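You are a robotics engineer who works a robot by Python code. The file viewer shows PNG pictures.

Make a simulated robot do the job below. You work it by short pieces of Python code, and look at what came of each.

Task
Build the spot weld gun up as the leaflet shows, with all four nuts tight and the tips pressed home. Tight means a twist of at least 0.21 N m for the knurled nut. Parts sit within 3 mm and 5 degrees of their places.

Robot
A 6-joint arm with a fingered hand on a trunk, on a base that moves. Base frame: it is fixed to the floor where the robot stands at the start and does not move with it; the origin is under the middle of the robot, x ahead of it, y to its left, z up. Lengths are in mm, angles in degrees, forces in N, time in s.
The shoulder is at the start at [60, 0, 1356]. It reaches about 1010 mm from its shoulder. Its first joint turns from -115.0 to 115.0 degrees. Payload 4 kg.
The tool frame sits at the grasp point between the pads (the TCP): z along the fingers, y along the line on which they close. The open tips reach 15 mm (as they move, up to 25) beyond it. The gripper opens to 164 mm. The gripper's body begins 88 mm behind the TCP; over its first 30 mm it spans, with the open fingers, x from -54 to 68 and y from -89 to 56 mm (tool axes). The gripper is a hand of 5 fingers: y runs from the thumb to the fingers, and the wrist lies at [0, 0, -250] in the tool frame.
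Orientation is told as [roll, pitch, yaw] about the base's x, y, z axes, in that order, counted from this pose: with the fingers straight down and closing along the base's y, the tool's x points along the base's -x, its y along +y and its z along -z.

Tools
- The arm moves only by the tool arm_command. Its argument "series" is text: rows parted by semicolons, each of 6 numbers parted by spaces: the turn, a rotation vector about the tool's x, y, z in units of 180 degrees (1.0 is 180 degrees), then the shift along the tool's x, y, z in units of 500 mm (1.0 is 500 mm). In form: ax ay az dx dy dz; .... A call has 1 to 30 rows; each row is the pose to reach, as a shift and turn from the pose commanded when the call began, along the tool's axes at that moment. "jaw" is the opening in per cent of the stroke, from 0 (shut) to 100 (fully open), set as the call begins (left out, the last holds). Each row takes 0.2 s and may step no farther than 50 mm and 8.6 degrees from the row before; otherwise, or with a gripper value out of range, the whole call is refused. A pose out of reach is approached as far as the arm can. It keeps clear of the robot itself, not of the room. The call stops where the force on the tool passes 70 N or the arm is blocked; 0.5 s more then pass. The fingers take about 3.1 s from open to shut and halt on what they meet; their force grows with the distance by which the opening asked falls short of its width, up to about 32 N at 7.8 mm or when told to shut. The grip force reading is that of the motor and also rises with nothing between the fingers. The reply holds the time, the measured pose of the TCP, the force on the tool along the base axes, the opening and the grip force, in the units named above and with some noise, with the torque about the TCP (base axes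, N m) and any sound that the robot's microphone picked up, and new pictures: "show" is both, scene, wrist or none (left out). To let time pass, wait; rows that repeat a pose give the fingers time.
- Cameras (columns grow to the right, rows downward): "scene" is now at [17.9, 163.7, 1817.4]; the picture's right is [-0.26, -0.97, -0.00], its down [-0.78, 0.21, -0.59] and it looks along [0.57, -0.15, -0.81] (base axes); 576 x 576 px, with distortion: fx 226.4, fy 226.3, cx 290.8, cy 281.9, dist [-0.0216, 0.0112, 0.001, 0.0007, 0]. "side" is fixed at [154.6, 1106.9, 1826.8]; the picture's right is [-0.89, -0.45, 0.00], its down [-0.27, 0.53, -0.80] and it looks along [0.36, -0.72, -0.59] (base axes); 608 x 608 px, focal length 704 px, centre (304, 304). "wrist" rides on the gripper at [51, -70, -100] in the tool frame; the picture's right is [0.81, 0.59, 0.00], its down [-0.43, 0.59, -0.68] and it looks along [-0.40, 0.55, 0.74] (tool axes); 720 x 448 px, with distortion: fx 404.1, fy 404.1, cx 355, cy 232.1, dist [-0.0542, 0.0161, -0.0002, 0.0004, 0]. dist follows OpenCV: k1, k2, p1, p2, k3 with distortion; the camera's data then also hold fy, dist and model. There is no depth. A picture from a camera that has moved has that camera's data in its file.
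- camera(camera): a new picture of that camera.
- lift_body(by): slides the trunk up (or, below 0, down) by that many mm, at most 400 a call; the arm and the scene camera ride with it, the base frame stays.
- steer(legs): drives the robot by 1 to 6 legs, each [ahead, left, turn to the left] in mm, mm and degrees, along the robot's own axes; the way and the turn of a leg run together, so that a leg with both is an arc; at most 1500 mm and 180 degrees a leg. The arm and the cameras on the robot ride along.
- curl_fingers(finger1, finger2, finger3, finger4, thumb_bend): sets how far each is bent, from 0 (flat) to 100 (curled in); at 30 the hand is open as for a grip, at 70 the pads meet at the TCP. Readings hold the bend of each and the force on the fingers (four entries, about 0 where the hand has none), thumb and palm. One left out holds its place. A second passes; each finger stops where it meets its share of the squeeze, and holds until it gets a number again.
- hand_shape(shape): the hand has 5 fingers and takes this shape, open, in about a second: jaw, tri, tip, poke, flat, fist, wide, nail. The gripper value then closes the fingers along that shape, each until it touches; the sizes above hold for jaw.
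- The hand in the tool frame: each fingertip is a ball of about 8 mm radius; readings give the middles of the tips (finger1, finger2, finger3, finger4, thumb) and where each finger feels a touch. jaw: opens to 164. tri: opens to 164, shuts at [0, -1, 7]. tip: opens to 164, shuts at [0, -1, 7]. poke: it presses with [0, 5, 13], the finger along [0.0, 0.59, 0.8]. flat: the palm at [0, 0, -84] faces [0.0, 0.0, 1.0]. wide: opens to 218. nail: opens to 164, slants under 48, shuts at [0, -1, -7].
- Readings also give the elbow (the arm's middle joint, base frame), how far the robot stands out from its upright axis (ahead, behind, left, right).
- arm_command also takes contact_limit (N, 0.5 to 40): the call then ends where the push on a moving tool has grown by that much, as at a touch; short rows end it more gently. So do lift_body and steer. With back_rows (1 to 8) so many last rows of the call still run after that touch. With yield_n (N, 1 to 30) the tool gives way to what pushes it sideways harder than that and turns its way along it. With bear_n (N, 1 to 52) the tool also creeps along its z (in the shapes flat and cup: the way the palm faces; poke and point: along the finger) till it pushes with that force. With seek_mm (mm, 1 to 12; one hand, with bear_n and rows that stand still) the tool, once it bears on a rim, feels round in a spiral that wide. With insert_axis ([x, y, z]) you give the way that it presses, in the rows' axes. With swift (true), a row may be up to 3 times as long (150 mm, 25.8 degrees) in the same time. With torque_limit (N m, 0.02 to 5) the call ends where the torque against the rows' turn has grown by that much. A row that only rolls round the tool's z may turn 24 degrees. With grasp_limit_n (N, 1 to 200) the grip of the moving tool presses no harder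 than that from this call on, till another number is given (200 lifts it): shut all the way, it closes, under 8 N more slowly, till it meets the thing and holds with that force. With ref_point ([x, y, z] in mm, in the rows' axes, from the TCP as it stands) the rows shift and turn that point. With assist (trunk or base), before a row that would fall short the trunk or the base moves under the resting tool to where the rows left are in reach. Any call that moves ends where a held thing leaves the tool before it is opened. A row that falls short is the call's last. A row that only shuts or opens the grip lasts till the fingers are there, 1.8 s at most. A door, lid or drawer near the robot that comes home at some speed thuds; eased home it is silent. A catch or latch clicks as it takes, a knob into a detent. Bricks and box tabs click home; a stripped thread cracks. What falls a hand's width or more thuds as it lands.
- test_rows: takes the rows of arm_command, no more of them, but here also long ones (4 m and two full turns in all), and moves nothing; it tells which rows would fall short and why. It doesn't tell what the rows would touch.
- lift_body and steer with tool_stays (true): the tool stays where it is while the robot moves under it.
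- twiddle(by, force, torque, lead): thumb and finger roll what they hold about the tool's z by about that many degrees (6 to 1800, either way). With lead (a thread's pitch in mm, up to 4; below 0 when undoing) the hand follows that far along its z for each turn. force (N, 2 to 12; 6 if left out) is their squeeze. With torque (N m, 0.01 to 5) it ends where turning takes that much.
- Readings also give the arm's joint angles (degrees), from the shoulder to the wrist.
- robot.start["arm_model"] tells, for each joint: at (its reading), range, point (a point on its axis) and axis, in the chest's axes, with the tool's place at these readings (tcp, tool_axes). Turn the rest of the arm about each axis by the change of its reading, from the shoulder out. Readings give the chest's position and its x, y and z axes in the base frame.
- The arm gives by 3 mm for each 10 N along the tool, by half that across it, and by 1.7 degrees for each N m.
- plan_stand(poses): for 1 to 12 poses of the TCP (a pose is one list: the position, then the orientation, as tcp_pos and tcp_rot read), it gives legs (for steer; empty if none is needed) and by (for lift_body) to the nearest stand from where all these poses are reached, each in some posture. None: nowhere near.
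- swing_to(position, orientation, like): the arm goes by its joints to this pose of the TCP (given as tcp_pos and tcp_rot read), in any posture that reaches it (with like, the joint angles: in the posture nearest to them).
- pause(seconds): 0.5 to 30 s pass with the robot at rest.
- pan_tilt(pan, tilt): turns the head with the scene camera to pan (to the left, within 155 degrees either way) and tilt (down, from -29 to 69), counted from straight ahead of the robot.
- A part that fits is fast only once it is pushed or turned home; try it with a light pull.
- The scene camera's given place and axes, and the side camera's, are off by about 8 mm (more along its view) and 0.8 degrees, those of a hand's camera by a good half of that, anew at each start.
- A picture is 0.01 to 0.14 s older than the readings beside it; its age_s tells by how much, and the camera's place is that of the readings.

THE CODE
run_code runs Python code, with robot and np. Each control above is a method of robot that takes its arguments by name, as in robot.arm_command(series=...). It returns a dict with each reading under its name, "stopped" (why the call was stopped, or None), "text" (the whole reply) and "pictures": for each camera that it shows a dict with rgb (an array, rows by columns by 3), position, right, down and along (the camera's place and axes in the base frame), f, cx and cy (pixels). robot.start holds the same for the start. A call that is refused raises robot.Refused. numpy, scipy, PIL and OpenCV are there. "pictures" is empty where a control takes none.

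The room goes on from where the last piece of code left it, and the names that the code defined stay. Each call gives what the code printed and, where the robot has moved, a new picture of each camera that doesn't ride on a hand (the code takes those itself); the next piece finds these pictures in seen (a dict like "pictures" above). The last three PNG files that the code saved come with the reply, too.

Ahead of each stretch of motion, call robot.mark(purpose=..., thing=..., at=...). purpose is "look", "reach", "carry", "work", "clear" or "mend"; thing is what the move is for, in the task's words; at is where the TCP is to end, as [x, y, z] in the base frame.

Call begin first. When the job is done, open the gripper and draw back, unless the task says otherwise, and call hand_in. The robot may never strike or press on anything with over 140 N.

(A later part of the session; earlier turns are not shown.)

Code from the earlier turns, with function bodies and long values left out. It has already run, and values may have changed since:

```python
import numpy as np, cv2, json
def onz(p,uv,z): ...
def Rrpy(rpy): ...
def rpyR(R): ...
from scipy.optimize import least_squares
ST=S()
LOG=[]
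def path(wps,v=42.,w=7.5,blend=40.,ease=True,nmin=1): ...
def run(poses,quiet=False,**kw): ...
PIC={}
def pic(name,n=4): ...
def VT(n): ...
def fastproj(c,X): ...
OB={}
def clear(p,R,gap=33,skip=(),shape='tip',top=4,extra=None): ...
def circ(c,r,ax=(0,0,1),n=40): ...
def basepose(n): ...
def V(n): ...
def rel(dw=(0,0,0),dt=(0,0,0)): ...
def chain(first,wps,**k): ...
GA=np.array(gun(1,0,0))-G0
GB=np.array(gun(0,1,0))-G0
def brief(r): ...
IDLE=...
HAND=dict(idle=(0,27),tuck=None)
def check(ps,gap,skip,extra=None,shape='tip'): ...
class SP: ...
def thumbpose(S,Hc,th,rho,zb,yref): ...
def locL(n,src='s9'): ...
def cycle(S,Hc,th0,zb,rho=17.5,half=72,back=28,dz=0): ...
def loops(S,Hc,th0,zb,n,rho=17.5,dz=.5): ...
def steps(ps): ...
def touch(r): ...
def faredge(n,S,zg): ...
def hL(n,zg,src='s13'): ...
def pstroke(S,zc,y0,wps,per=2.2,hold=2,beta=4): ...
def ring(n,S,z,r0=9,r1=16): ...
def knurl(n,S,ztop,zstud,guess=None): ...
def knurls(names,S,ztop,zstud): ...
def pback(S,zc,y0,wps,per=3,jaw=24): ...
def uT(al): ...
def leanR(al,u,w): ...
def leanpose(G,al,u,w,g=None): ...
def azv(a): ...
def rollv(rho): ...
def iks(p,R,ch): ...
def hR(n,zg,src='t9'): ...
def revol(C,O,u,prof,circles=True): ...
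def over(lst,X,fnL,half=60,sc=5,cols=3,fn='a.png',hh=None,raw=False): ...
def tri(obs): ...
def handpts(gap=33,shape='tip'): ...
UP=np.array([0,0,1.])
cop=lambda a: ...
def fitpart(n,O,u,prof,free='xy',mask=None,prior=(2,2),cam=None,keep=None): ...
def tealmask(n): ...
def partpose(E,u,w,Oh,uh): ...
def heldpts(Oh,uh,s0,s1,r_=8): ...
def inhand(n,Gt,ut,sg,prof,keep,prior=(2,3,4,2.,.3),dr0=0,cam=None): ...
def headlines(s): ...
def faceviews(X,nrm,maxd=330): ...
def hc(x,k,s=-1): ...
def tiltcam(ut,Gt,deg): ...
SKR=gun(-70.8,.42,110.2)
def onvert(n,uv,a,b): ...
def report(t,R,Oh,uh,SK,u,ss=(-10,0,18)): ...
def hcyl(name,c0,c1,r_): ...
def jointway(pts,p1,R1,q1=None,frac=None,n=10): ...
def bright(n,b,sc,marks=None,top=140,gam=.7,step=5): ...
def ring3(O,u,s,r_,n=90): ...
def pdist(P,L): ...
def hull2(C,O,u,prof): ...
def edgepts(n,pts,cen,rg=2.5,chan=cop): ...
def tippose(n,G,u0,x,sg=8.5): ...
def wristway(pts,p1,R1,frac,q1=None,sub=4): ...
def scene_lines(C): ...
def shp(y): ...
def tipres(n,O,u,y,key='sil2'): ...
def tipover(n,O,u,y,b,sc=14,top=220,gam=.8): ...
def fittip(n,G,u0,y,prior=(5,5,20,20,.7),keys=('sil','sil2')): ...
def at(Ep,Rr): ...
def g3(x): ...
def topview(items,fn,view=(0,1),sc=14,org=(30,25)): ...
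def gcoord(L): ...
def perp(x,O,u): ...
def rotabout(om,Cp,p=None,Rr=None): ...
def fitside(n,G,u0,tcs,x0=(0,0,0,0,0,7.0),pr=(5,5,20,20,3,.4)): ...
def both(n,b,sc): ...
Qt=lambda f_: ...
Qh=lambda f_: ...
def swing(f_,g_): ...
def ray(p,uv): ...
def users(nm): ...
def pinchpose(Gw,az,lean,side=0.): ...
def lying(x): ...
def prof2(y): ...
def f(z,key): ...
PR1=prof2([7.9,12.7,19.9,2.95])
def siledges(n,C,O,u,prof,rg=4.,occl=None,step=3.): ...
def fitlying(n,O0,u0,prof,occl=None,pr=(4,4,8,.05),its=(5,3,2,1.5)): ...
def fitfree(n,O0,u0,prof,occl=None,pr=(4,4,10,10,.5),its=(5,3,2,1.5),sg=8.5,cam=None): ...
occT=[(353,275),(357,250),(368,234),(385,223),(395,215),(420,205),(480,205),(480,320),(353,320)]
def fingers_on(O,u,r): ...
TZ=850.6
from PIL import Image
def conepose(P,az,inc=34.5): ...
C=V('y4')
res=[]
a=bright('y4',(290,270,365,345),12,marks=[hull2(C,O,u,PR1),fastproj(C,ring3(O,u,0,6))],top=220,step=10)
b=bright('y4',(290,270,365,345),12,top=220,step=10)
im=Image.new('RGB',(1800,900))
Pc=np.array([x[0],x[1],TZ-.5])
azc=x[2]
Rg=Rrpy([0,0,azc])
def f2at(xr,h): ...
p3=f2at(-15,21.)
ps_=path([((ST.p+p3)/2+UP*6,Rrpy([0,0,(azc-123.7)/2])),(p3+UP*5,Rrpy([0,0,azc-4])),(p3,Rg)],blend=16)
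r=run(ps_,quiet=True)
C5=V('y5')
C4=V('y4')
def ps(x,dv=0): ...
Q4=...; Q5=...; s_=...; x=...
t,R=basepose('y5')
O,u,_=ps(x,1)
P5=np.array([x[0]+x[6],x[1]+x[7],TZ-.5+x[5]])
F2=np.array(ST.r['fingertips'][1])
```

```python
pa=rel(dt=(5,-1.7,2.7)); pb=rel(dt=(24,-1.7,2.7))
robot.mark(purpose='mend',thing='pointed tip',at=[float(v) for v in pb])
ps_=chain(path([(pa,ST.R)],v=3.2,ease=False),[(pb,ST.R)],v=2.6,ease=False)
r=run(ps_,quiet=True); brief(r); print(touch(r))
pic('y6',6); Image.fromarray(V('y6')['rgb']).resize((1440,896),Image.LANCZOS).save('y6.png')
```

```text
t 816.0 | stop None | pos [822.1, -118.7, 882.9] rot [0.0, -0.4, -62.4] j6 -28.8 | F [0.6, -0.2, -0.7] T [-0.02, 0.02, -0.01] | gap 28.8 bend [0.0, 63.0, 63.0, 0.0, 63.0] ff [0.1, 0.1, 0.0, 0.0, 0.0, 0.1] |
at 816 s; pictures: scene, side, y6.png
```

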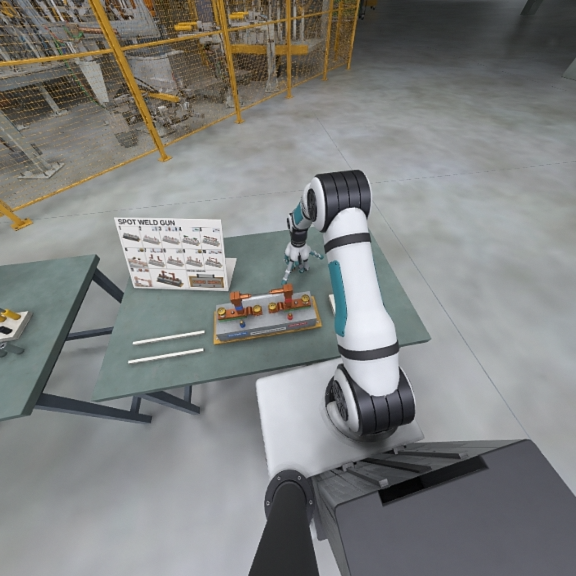

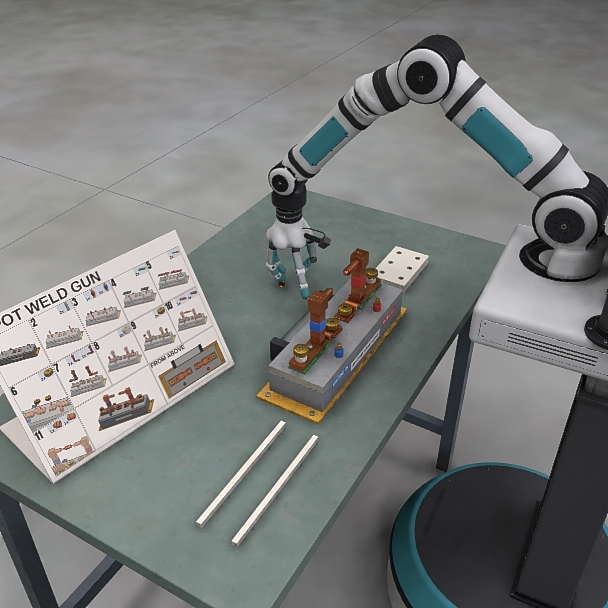

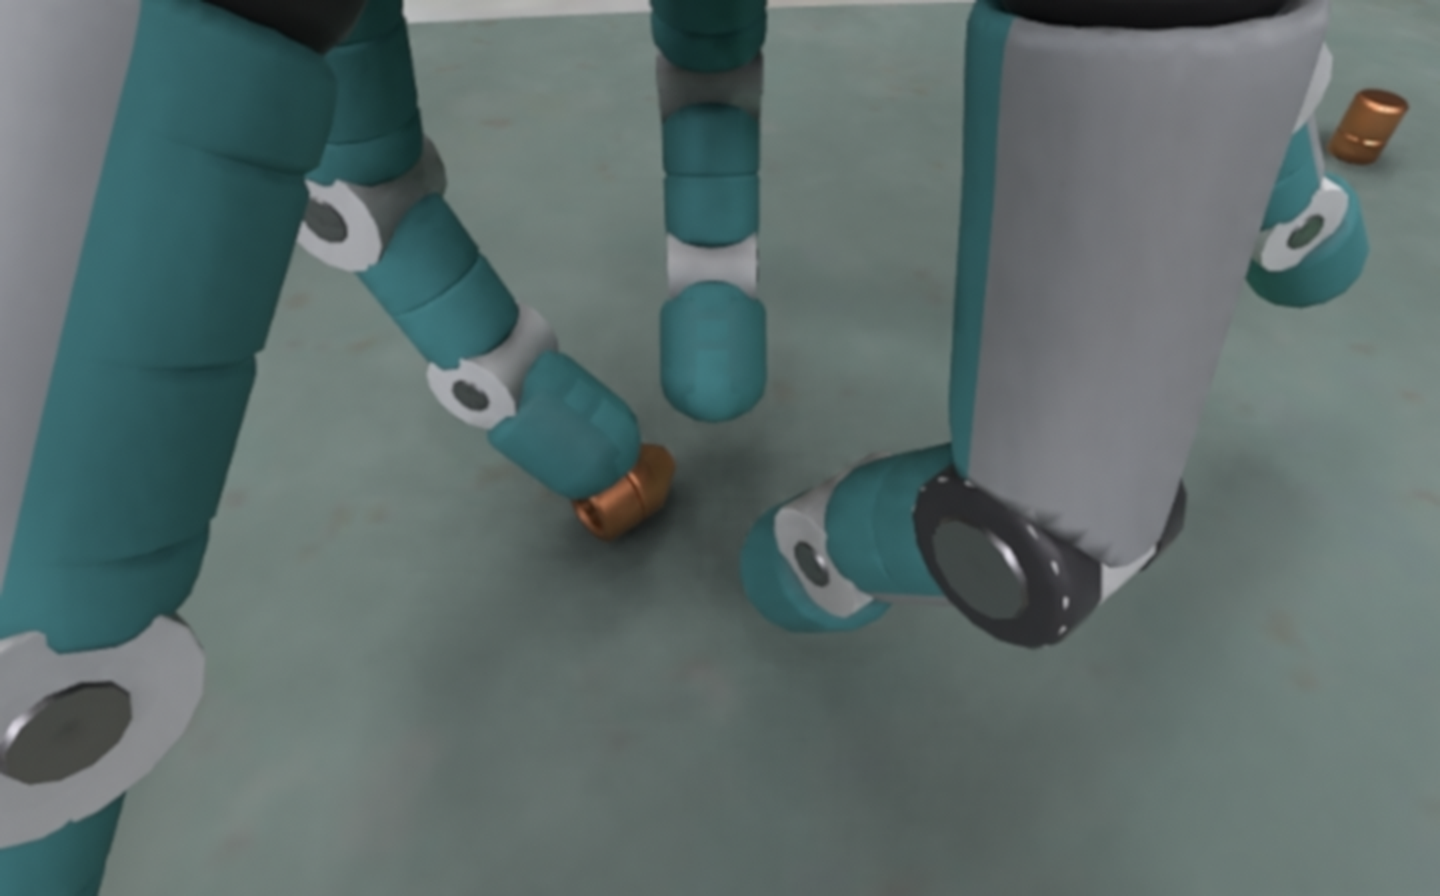

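```python
C=V('y6'); t,R=basepose('y6')
occ6=[(240,200),(240,220),(277,245),(287,250),(297,248),(310,239),(318,230),(321,220),(318,205),(290,180)]
res=[]
for az0 in (-70,-50,-30):
    u0=azv(az0); mid=onz(C,(314,246),TZ+7.5)
    O,u=fitlying('y6',mid-u0*10,u0,PR1,occ6,pr=(4,4,20,.05),its=(7,5,3,2,1.5)); print(O,np.degrees(np.arctan2(u[1],u[0]))); res.append((O,u))
O,u=res[1]; print('tool',(O-t)@R,u@R)
bright('y6',(270,205,355,285),11,marks=[hull2(C,O,u,PR1),fastproj(C,ring3(O,u,0,6))],top=220,step=10).save('y6.png')
```

```text
y6 35 x [ 0.88  2.42 11.45 -0.01] sd [0.07 0.09 0.96 0.05] med 0.21
[830.45 -94.43 858.09] -58.5468252876937
y6 35 x [ 1.65  1.99 -8.41 -0.01] sd [0.09 0.08 0.97 0.05] med 0.23
[830.42 -94.44 858.09] -58.406672955453246
y6 35 x [  2.24   1.32 -28.38  -0.01] sd [0.09 0.06 0.94 0.05] med 0.22
[830.42 -94.45 858.09] -58.37770326481902
tool [17.4  18.52 24.26] [-1.    0.07  0.01]
at 816 s; pictures: y6.png
```

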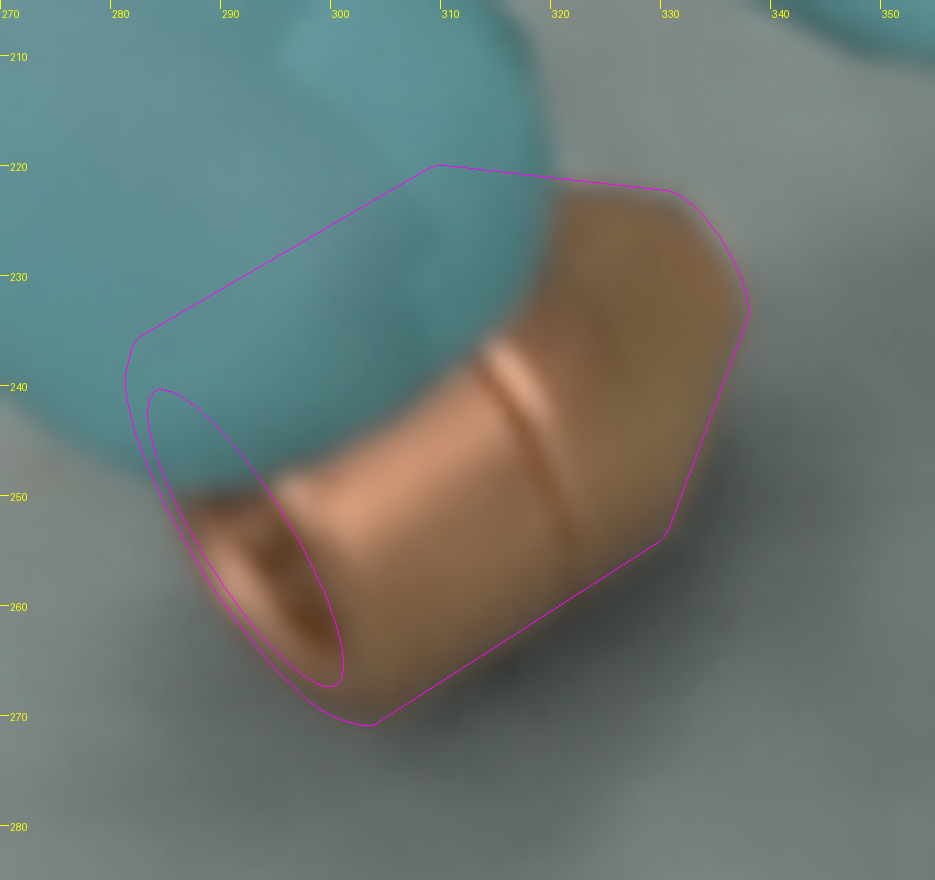

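```python
OL_,uL_=O.copy(),u.copy(); azl=np.degrees(np.arctan2(u[1],u[0])); Rg=Rrpy([0,0.3,azl])
dcmd=ST.p-t; print('cmd-actual',dcmd)
pg=OL_+uL_*10.3+Rg[:,1]*3.2; pg[2]=866.6; pg+=dcmd*np.array([1,1,0])
ps_=path([(ST.p+UP*4+(pg-ST.p)*np.array([.3,.3,0]),Rg),(pg+UP*19,Rg),(pg+UP*6,Rg)],v=9,blend=8)
robot.mark(purpose='reach',thing='pointed tip',at=[float(v) for v in pg])
r=run(ps_,quiet=True,jaw=20.5); brief(r); print(r['fingertips'])
pic('y7',6); t,R=basepose('y7')
O,u=fitlying('y7',OL_,uL_,PR1,occT,pr=(4,4,20,.05),its=(5,3,2,1.5)); print('tool',(O-t)@R,u@R)
bright('y7',(270,170,420,300),7,marks=[hull2(V('y7'),O,u,PR1)],top=220,step=10).save('y7.png')
```

```text
cmd-actual [ 1.74 -1.28  0.02]
t 817.6 | stop None | pos [838.0, -102.6, 873.1] rot [-0.2, 0.3, -58.4] j6 -32.0 | F [-0.9, 0.1, 0.8] T [0.02, 0.0, -0.02] | gap 34.3 bend [0.0, 62.0, 62.0, 0.0, 61.0] ff [0.0, 0.0, 0.0, 0.0, 0.0, 0.1] | 
[[112.4, -36.6, -10.5], [14.8, 19.0, 6.3], [-13.4, 20.2, 6.0], [-111.3, -36.2, -8.9], [0.3, -25.7, 6.0]]
y7 33 x [ 0.45 -0.62 -0.29 -0.  ] sd [0.07 0.09 0.83 0.05] med 0.12
tool [10.08 -2.21 14.82] [-1.   -0.01 -0.01]
at 818 s; pictures: scene, side, y7.png
```

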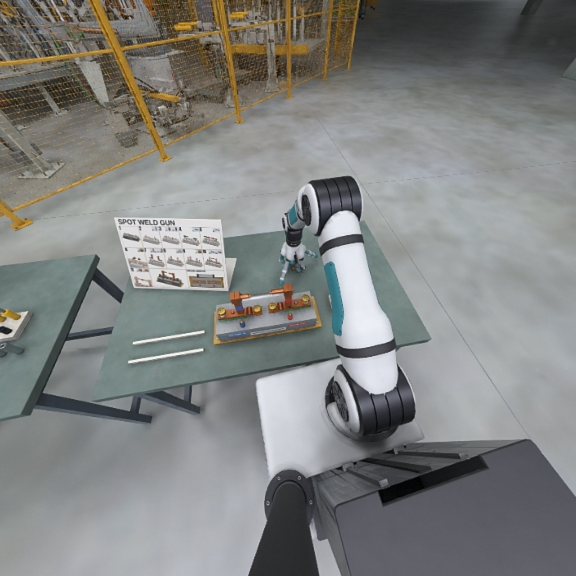

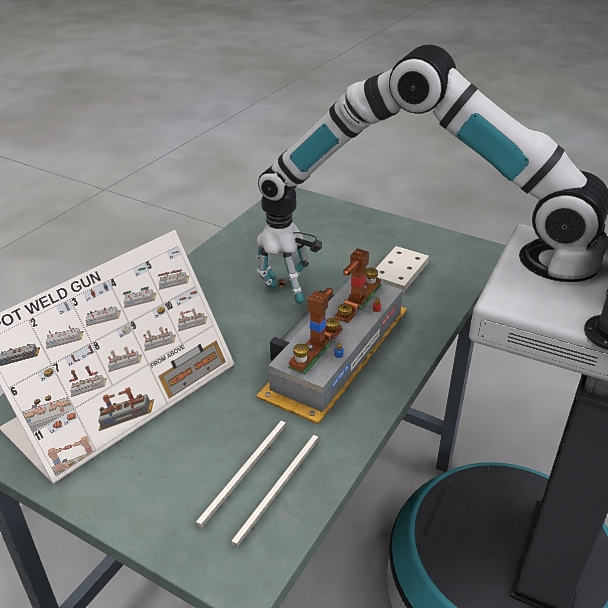

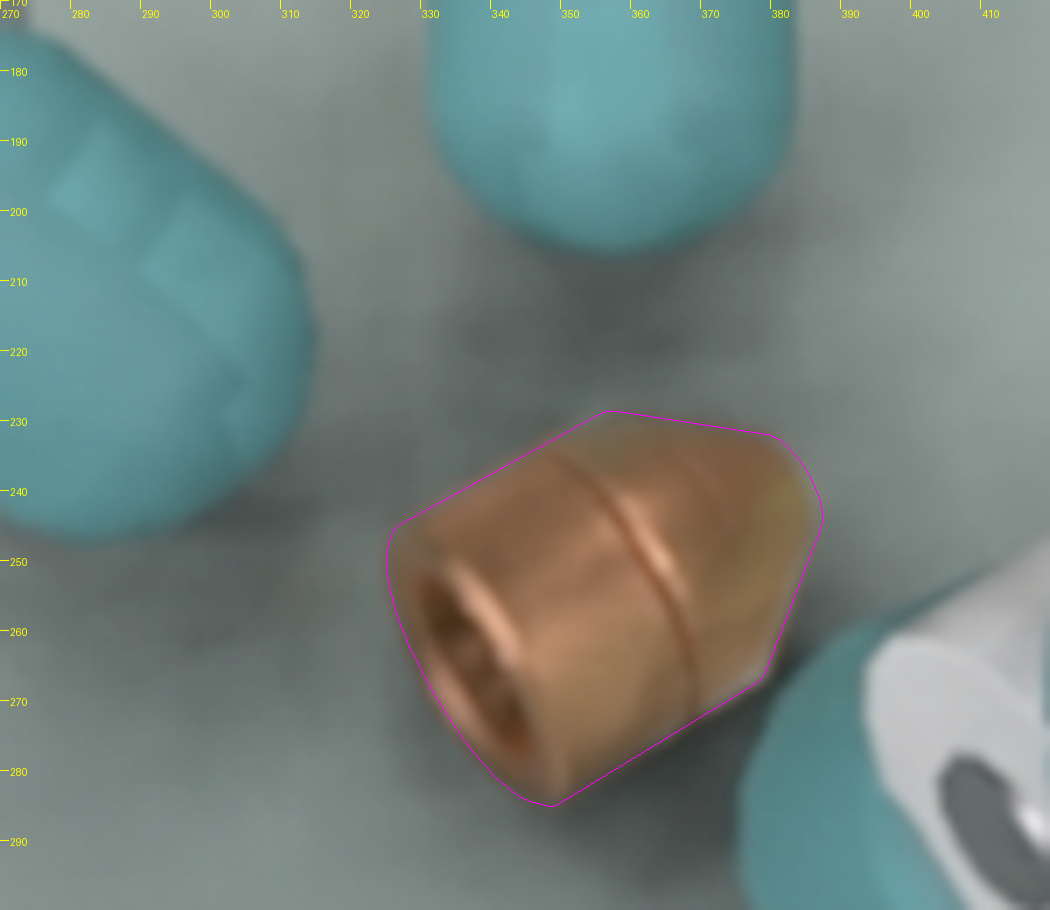

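```python
pg=rel(dt=(-.1,1.0,7.4))
robot.mark(purpose='reach',thing='pointed tip',at=[float(v) for v in pg])
r=run(path([(pg,ST.R)],v=3),quiet=True,contact_limit=2.5); brief(r); print(touch(r),r['fingertips'])
pic('y8',4); t,R=basepose('y8')
O,u=fitlying('y8',O,u,PR1,occT,pr=(4,4,20,.05),its=(3,2,1.5)); print('tool',(O-t)@R,u@R)
```

```text
t 818.7 | stop None | pos [839.7, -102.0, 866.9] rot [-0.2, 0.3, -58.4] j6 -31.9 | F [-0.3, 0.7, 1.6] T [0.03, -0.02, -0.01] | gap 34.2 bend [0.0, 62.0, 62.0, 0.0, 61.0] ff [0.0, 0.5, 0.9, 0.0, 0.0, 0.1] | 
[-, [9.2, 21.2, 15.7], [-14.3, 18.7, 15.2], -, -] [[112.4, -36.6, -10.5], [14.8, 19.0, 6.3], [-13.4, 20.2, 6.0], [-111.3, -36.2, -8.9], [0.3, -25.7, 6.0]]
y8 37 x [ 0.26  1.37 -0.56 -0.01] sd [0.06 0.08 0.66 0.05] med 0.16
tool [10.56 -3.    7.99] [-1.   -0.02 -0.01]
at 819 s; pictures: scene, side
```

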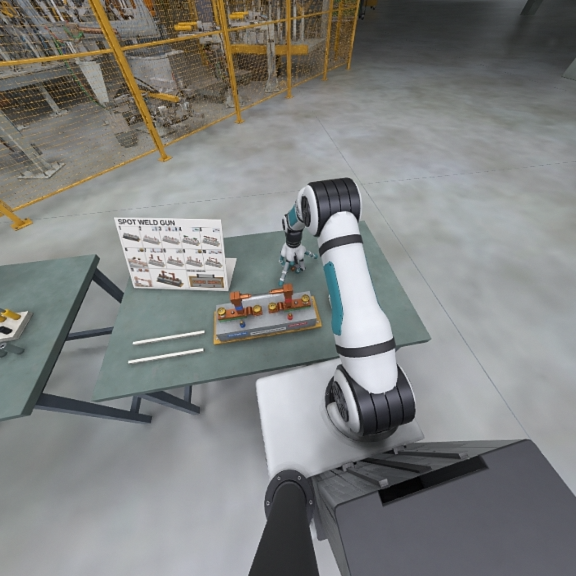

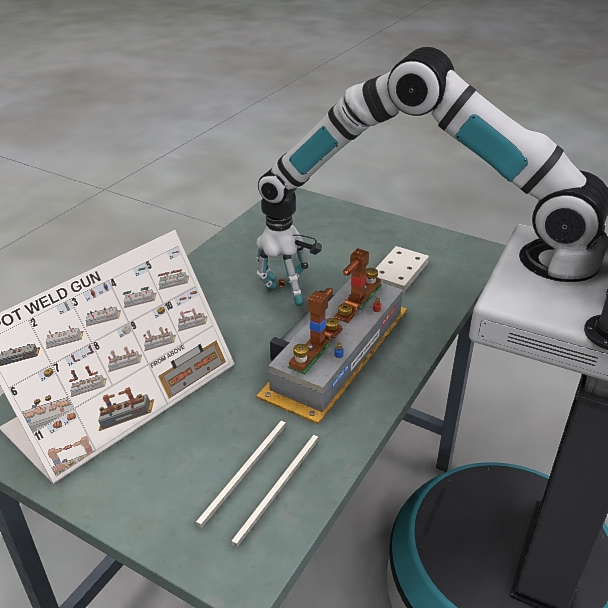

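```python
robot.mark(purpose='reach',thing='pointed tip',at=[float(v) for v in ST.p])
r=run([(ST.p,ST.R)],quiet=True,jaw=0,grasp_limit_n=16); brief(r); print(touch(r),r['fingertips'],r['gripper_force'])
pic('y9',4); t,R=basepose('y9')
Oh,uh=fitfree('y9',np.array([10.5,-3,8.]),np.array([-1.,0,0]),PR1,occT)
bright('y9',(270,170,420,300),7,marks=[hull2(VT('y9'),Oh,uh,PR1)],top=220,step=10).save('y9.png')
```

```text
t 820.2 | stop None | pos [839.9, -102.3, 867.4] rot [-0.2, 0.3, -58.4] j6 -32.0 | F [0.25, 0.41, 1.84] T [-0.01, 0.0, -0.01] | gap 14.9 bend [0.0, 68.0, 68.0, 0.0, 65.0] ff [0.1, 1.6, 3.2, 0.0, 2.9, 0.0] | 
[-, [6.4, 5.9, 6.3], [-3.8, 5.8, 9.6], -, [0.9, -11.0, 7.1]] [[112.1, -36.5, -9.2], [7.5, 10.2, 5.9], [-5.2, 9.0, 6.9], [-111.3, -36.2, -8.9], [0.1, -17.8, 6.0]] 16.1
y9 37 x [-1.68 -0.79  5.49  2.55  0.38] sd [0.07 0.11 0.61 1.69 0.75] med 0.15 O [11.06 -4.93  9.59] u [-0.99  0.1  -0.02]
at 820 s; pictures: scene, side, y9.png
```

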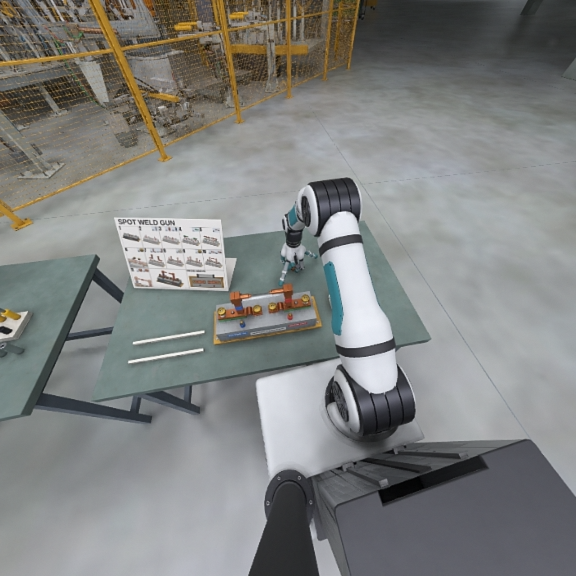

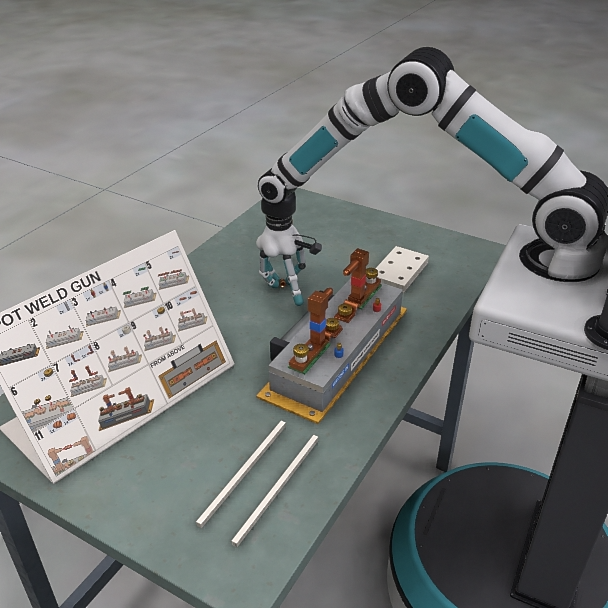

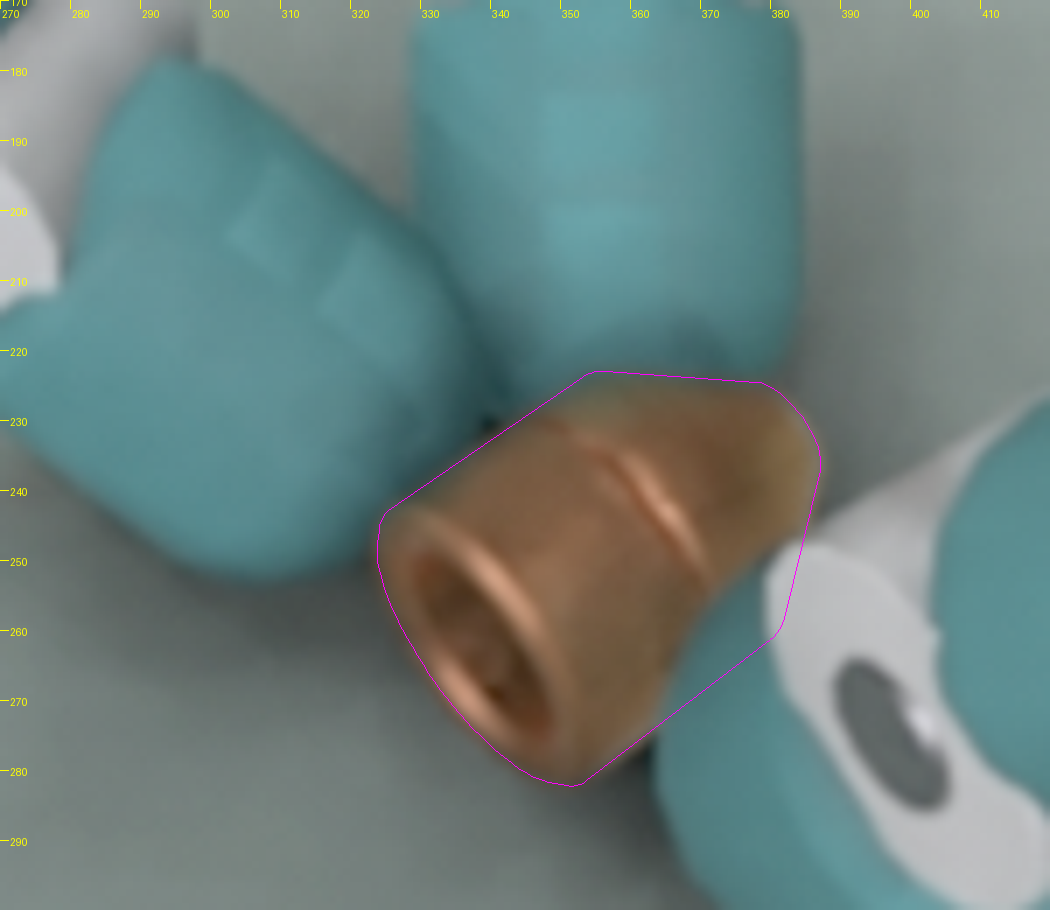

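```python
r=robot.pause(seconds=0.8); ST.r=r; brief(r); print(touch(r),r['fingertips'],r['gripper_force'])
pic('y10',4); t,R=basepose('y10')
Oh,uh=fitfree('y10',Oh,uh,PR1,occT)
bright('y10',(270,170,420,300),7,marks=[hull2(VT('y10'),Oh,uh,PR1)],top=220,step=10).save('y10.png')
```

```text
t 821.0 | stop None | pos [839.5, -102.2, 866.7] rot [-0.3, 0.3, -58.4] j6 -32.0 | F [-0.01, -0.36, 0.33] T [0.01, 0.02, 0.01] | gap 14.1 bend [18.0, 68.0, 69.0, 16.0, 66.0] ff [0.0, 9.1, 8.6, 0.1, 13.8, 0.0] | 
[-, [4.9, 5.4, 6.4], [-2.9, 4.9, 6.6], -, [0.8, -10.6, 5.9]] [[99.6, -31.3, -0.2], [7.2, 10.2, 5.6], [-5.4, 9.7, 6.2], [-101.3, -33.4, -0.2], [-0.5, -14.7, 6.0]] 15.8
y10 40 x [ 1.63  0.32  1.2   1.39 -0.05] sd [0.05 0.1  0.5  1.7  0.41] med 0.11 O [10.91 -3.85  8.53] u [-0.99  0.13 -0.01]
at 821 s; pictures: scene, side, y10.png
```

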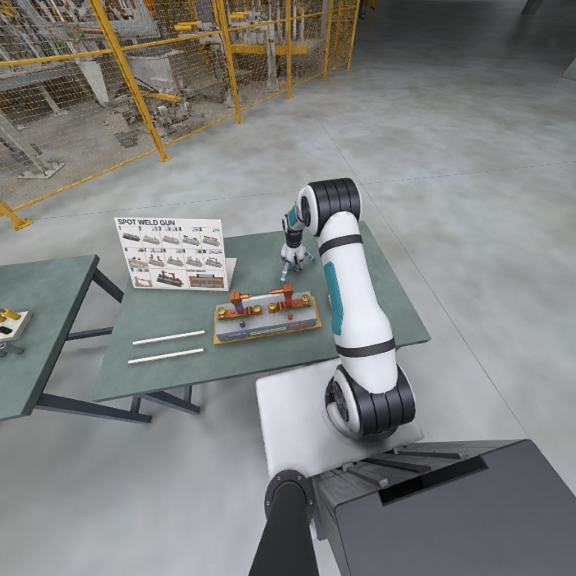

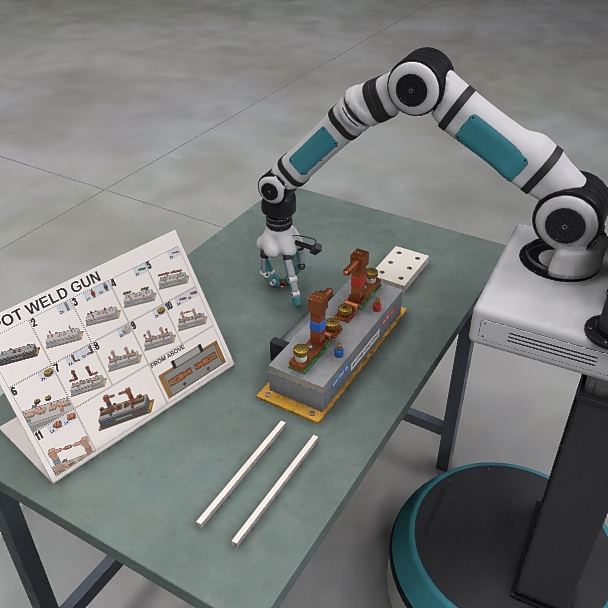

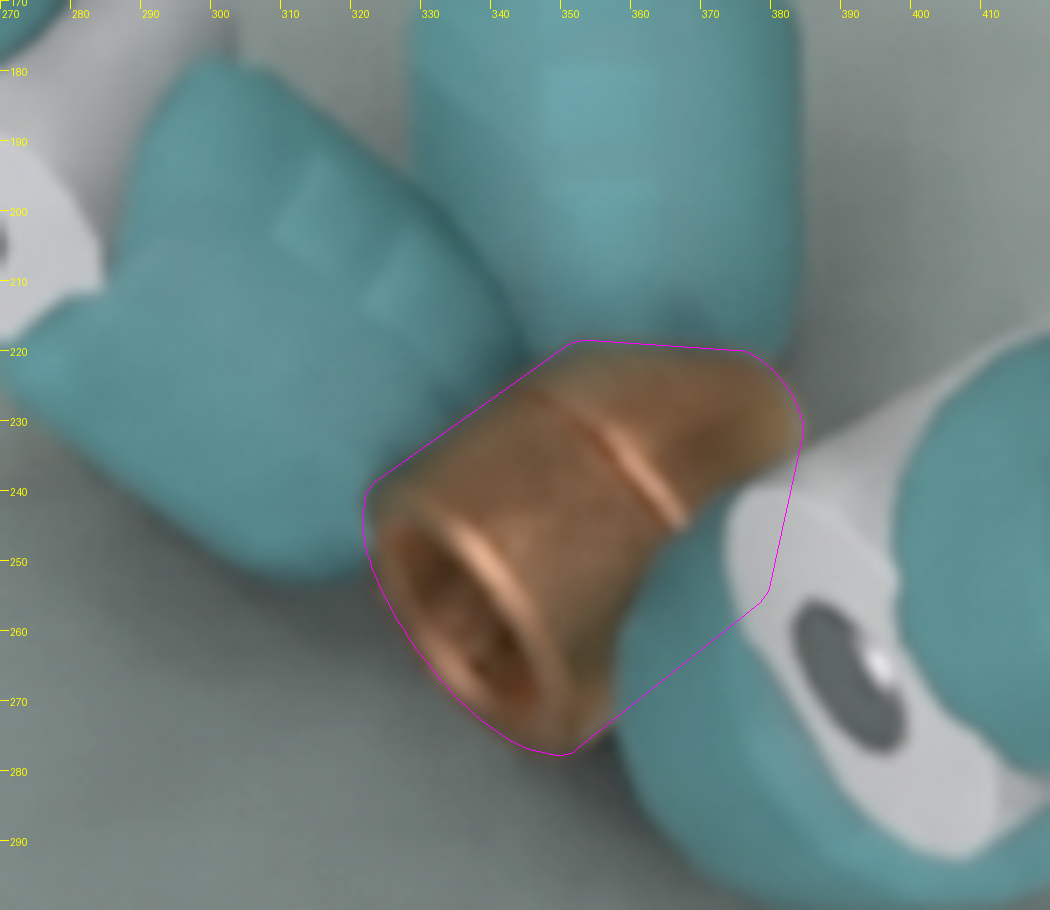

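```python
seenb=[(l['t'],l['bend'],l['finger_gap'],l['finger forces'],l.get('shape')) for l in LOG if l.get('shape')=='tip' and l['finger forces'][4]>3]
for s in seenb[::max(1,len(seenb)//25)]: print(s)
r=robot.camera(camera='wrist'); print({k:r[k] for k in r if k in('t','bend','fingertips')}, r['text'][:300])
print(IDLE)
for l in LOG:
    if l.get('heard') and l['t']>600: print(l['t'],l['heard'],l['ft_force'],l.get('mean force'),l['stopped'])
```

```text
(22.2, [12.0, 69.0, 69.0, 12.0, 68.0], 8.6, [0.0, 15.4, 15.0, 0.1, 24.0, 0.1], 'tip')
(30.2, [17.0, 69.0, 70.0, 27.0, 67.0], 9.3, [0.0, 18.5, 13.5, 0.0, 28.5, 0.0], 'tip')
(42.5, [12.0, 69.0, 68.0, 13.0, 68.0], 7.2, [0.0, 14.9, 14.9, 0.0, 24.0, 0.0], 'tip')
(49.2, [23.0, 69.0, 68.0, 27.0, 68.0], 7.9, [0.0, 15.2, 16.0, 0.0, 24.0, 0.0], 'tip')
(64.7, [9.0, 67.0, 67.0, 10.0, 66.0], 12.9, [0.0, 10.4, 11.0, 0.0, 16.8, 0.0], 'tip')
(74.7, [27.0, 68.0, 68.0, 27.0, 66.0], 15.8, [0.1, 15.5, 15.7, 0.0, 25.3, 0.0], 'tip')
(89.4, [27.0, 68.0, 67.0, 21.0, 66.0], 13.5, [0.1, 13.6, 16.3, 0.0, 22.7, 0.0], 'tip')
(94.0, [27.0, 68.0, 67.0, 21.0, 66.0], 13.6, [0.0, 13.1, 15.8, 0.0, 23.1, 0.0], 'tip')
(165.0, [27.0, 64.0, 64.0, 20.0, 62.0], 29.2, [0.1, 11.3, 12.2, 0.0, 23.5, 0.1], 'tip')
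(169.7, [27.0, 64.0, 64.0, 20.0, 62.0], 28.6, [0.0, 10.2, 11.7, 0.1, 22.0, 0.0], 'tip')
(174.4, [27.0, 64.0, 64.0, 19.0, 62.0], 29.3, [0.0, 11.1, 11.3, 0.0, 23.5, 0.1], 'tip')
(187.4, [27.0, 64.0, 64.0, 27.0, 63.0], 30.9, [0.0, 10.5, 11.7, 0.1, 22.4, 0.0], 'tip')
(195.6, [27.0, 64.0, 64.0, 27.0, 63.0], 30.9, [0.1, 9.9, 12.0, 0.1, 23.5, 0.1], 'tip')
(208.7, [13.0, 65.0, 64.0, 11.0, 64.0], 20.8, [0.0, 4.5, 6.4, 0.0, 9.0, 0.0], 'tip')
(215.9, [21.0, 66.0, 64.0, 27.0, 65.0], 20.7, [0.0, 5.8, 9.0, 0.1, 13.4, 0.0], 'tip')
(331.3, [25.0, 65.0, 64.0, 25.0, 65.0], 23.4, [0.0, 3.9, 5.0, 0.0, 7.3, 0.0], 'tip')
(338.6, [27.0, 65.0, 64.0, 27.0, 64.0], 24.5, [0.0, 3.9, 6.1, 0.0, 9.8, 0.1], 'tip')
(410.6, [27.0, 65.0, 65.0, 25.0, 63.0], 28.1, [0.0, 17.9, 17.3, 0.0, 58.1, 0.0], 'tip')
(417.5, [27.0, 65.0, 65.0, 25.0, 63.0], 28.4, [0.0, 19.2, 18.0, 0.0, 62.2, 0.1], 'tip')
(435.4, [25.0, 66.0, 65.0, 27.0, 63.0], 28.3, [0.0, 16.0, 17.6, 0.0, 53.0, 0.0], 'tip')
(442.2, [25.0, 66.0, 66.0, 27.0, 62.0], 28.6, [0.0, 17.0, 18.7, 0.0, 71.5, 0.0], 'tip')
(459.4, [25.0, 66.0, 66.0, 20.0, 67.0], 14.7, [0.0, 4.2, 4.4, 0.1, 6.4, 0.6], 'tip')
(479.7, [25.0, 66.0, 66.0, 27.0, 66.0], 18.5, [0.0, 2.4, 2.9, 0.0, 5.3, 0.0], 'tip')
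(499.9, [27.0, 65.0, 65.0, 27.0, 64.0], 22.6, [0.0, 2.2, 6.7, 0.0, 8.1, 0.1], 'tip')
(561.4, [27.0, 65.0, 65.0, 17.0, 64.0], 23.0, [0.0, 18.8, 16.7, 0.0, 28.2, 0.0], 'tip')
(572.4, [10.0, 64.0, 66.0, 8.0, 64.0], 21.8, [0.1, 11.8, 9.5, 0.0, 17.3, 0.0], 'tip')
(589.1, [10.0, 65.0, 64.0, 9.0, 65.0], 22.7, [0.0, 4.6, 4.4, 0.1, 7.5, 0.0], 'tip')
(595.9, [27.0, 65.0, 64.0, 27.0, 65.0], 23.5, [0.1, 6.6, 6.1, 0.0, 9.4, 0.1], 'tip')
(602.3, [27.0, 65.0, 64.0, 27.0, 65.0], 23.8, [0.0, 8.2, 6.5, 0.0, 9.9, 0.1], 'tip')
(651.7, [21.0, 65.0, 66.0, 27.0, 64.0], 24.2, [0.1, 21.3, 15.5, 0.0, 31.2, 0.0], 'tip')
(663.1, [22.0, 65.0, 65.0, 27.0, 65.0], 20.5, [0.0, 24.6, 18.8, 0.1, 30.1, 0.0], 'tip')
(674.7, [17.0, 64.0, 68.0, 27.0, 65.0], 20.7, [0.1, 27.6, 15.5, 0.0, 34.8, 0.0], 'tip')
{} taken
{0: [(45, -100), (86, -58), (105, -33), (119, -11)], 18: [(45, -100), (81.5, -51), (97, -21), (105, -1.5)], 27: [(45, -100), (76, -46), (88, -15), (94, 5)], 8: [(45, -100), (84, -55), (102, -27), (114, -7)]}
705.2 snap [1.0, -0.2, 1.2] None stopped in row 17: the force on the tool changed by as much as was asked; the commanded pose now lies on the row's line, as far along as the tool got
733.1 snap [0.6, -2.4, -1.0] None stopped in row 18: the force on the tool changed by as much as was asked; the commanded pose now lies on the row's line, as far along as the tool got
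at 821 s; pictures: none, as the robot has not moved
```

```python
print(HAND)
for k in ('aRhead','aLhead','shankR','shankL'): print(k,OB[k])
Oh1,uh1=Oh.copy(),uh.copy()
pH,RH=partpose(SKR+GA*(48+9),GA,UP,Oh1,uh1); print(pH,rpyR(RH))
pI,RI=partpose(SKR+GA*39.7,GA,UP,Oh1,uh1)
print('hover',clear(pH,RH,14,(),'tip',6,heldpts(Oh1,uh1,0,20)))
print('home',clear(pI,RI,14,('shankR',),'tip',6)); print('home shank',clear(pI,RI,14,[k for k in OB if k!='shankR'],'tip',6))
ch=np.array(ST.r['chest position']); print(iks(pH,RH,ch))
y0=rpyR(ST.R)[2]; y1=rpyR(RH)[2]
def Ry(f): return Rrpy([0,0,y0+(y1-y0)*f])
ps_=path([(ST.p+UP*16,ST.R)],v=8,ease=False)
ps_=chain(ps_,[(ST.p+np.array([-10,10,70]),Ry(.12)),(np.array([790,-55,1040.]),Ry(.45)),(np.array([700,5,1105.]),Ry(.8)),(pH+UP*60+GB*8,Ry(1.)),(pH+UP*22,RH),(pH,RH)],blend=40)
check(ps_,14,('table',),extra=heldpts(Oh1,uh1,0,20)); print(steps(ps_))
```

```text
{'idle': (0, 27), 'tuck': None}
aRhead ('b', array([ 609.39,  -26.58, 1031.98]), array([14., 15., 15.]), array([[ 1.  ,  0.06,  0.  ],
       [-0.06,  1.  , -0.  ],
       [-0.  ,  0.  ,  1.  ]]))
aLhead ('b', array([ 619.29,  144.94, 1031.98]), array([14., 15., 15.]), array([[ 1.  ,  0.06,  0.  ],
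       [-0.06,  1.  , -0.  ],
       [-0.  ,  0.  ,  1.  ]]))
shankR ('b', array([ 612.07,   12.58, 1033.18]), array([ 7.2 , 24.15,  7.2 ]), array([[ 1.  ,  0.06,  0.  ],
       [-0.06,  1.  , -0.  ],
       [-0.  ,  0.  ,  1.  ]]))
shankL ('b', array([ 618.02,  112.56, 1033.28]), array([ 7.2, 18. ,  7.2]), array([[ 1.  ,  0.06,  0.  ],
       [-0.06,  1.  , -0.  ],
       [-0.  ,  0.  ,  1.  ]]))
[ 612.27   56.87 1041.64] [-0.04  0.32 79.  ]
hover [(-9.2, 'aRhead', 'f1'), (6.1, 'shankR', 'f2'), (9.8, 'aRpost', 'f1'), (13.4, 'aLhead', 'f4'), (14.7, 'shankL', 'f3'), (23.7, 'aLpost', 'f4')]
home [(-1.6, 'aRhead', 'f1'), (15.2, 'aRpost', 'f1'), (15.3, 'aLhead', 'f4'), (20.6, 'shankL', 'f4'), (25.1, 'aLpost', 'f4'), (64.3, 'nutoR', 'f1')]
home shank [(-3.6, 'shankR', 'th')]
(np.float64(21.08884897992678), array([ -23.17,    8.72,    0.  ,  125.91,   -0.34,   45.53, -145.59]))
23 rows [(-9.2, 'aRhead', 'f1', 22), (6.0, 'shankR', 'f2', 22), (9.8, 'aRpost', 'f1', 22), (13.4, 'aLhead', 'f4', 22), (16.8, 'aircyl', 'f1', 3)] | ik True min [ -23.    4.    0.   86.   -0.   43. -146.] max [  0.  52.   0. 126.   0.  57. -32.]
7.332447967777559
at 821 s; pictures: none, as the robot has not moved
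```

```python
robot.mark(purpose='reach',thing='pointed tip',at=[float(v) for v in ST.p])
r=robot.curl_fingers(finger1=0,finger2=72,finger3=72,finger4=0,thumb_bend=72); ST.r=r; brief(r); print(touch(r),r['fingertips'],r['gripper_force'])
pic('y11',4); t,R=basepose('y11')
Oh,uh=fitfree('y11',Oh,uh,PR1,occT)
bright('y11',(270,170,420,300),7,marks=[hull2(VT('y11'),Oh,uh,PR1)],top=220,step=10).save('y11.png')
```

```text
t 821.9 | stop None | pos [839.3, -103.2, 868.8] rot [-0.3, 0.3, -58.4] j6 -31.9 | F [-0.94, -0.78, 4.12] T [-0.05, 0.05, 0.0] | gap 96.3 bend [10.0, 66.0, 67.0, 16.0, 70.0] ff [0.0, 4.1, 4.2, 0.0, 9.3, 0.1] | 
[-, [5.8, 6.9, 8.3], [-2.8, 5.2, 8.7], -, [0.4, -10.9, 11.2]] [[108.0, -35.3, -7.4], [7.3, 12.5, 8.3], [-6.5, 9.8, 9.0], [-99.8, -32.6, 0.1], [0.4, -15.6, 9.0]] 9.5
y11 39 x [-0.57 -1.19 -0.08  2.59  2.99] sd [0.07 0.1  0.6  1.52 0.79] med 0.1 O [10.88 -2.87 11.25] u [-0.99  0.16  0.03]
at 822 s; pictures: scene, side, y11.png
```

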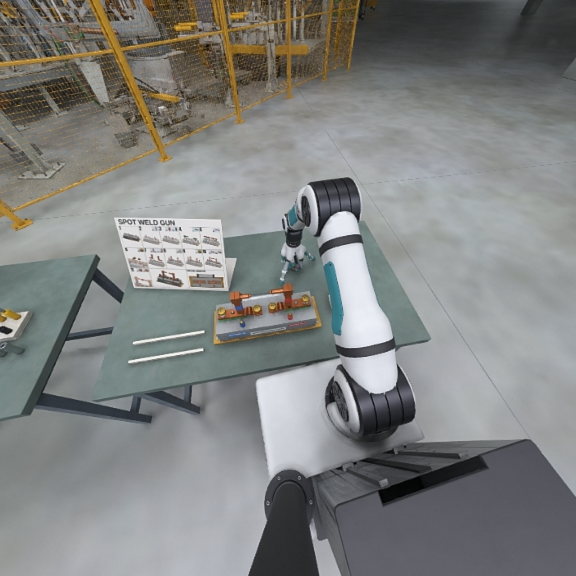

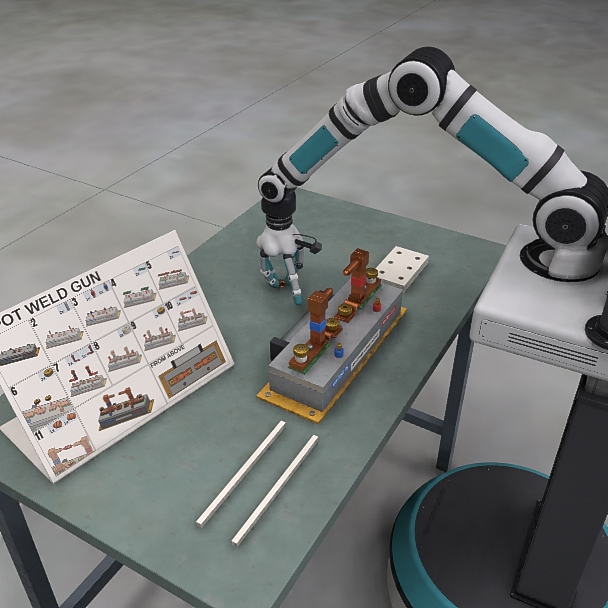

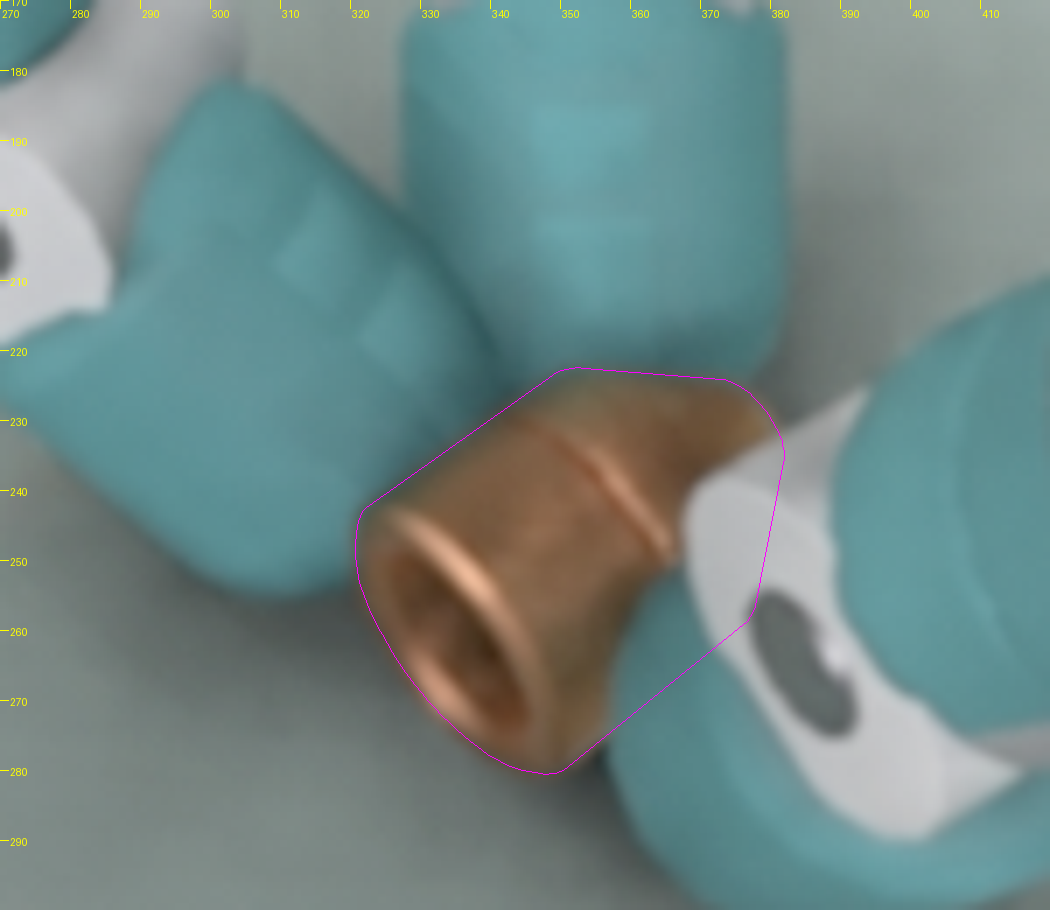

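```python
p1=ST.p+UP*5
robot.mark(purpose='carry',thing='pointed tip',at=[float(v) for v in p1])
r=run(path([(p1,ST.R)],v=2.5,ease=False),quiet=True); brief(r); print(touch(r),r['fingertips'],r['gripper_force'])
pic('y12',4); t,R=basepose('y12')
Oh,uh=fitfree('y12',Oh,uh,PR1,occT); fingers_on(Oh,uh,r); print(t+R@Oh)
bright('y12',(270,170,420,300),7,marks=[hull2(VT('y12'),Oh,uh,PR1)],top=220,step=10).save('y12.png')
```

```text
t 822.8 | stop None | pos [841.1, -101.8, 870.3] rot [-0.2, 0.3, -58.4] j6 -32.0 | F [0.4, 0.2, 0.6] T [0.0, 0.01, 0.03] | gap 99.5 bend [6.0, 66.0, 66.0, 16.0, 70.0] ff [0.0, 3.4, 3.3, 0.0, 5.1, 0.1] | 
[-, [6.2, 7.0, 9.3], [-3.0, 6.7, 9.9], -, [1.2, -8.9, 10.7]] [[110.7, -35.7, -10.6], [8.3, 12.1, 9.4], [-5.6, 10.3, 8.1], [-99.8, -32.6, 0.1], [0.4, -15.6, 9.0]] 6.3
y12 38 x [-0.62 -0.5   0.6  -1.84  0.34] sd [0.06 0.09 0.58 1.55 0.69] med 0.11 O [11.17 -3.13 12.28] u [-0.99  0.15  0.  ]
  finger 1 s 5.1 off [ 2.2 14.5 -2.9] 14.9
  finger 2 s 18.6 off [ 1.6 10.7 -4.2] 11.6
  finger 4 s 8.8 off [ -2.1 -13.8  -3.3] 14.3
[831.96 -93.87 858.33]
at 823 s; pictures: scene, side, y12.png
```

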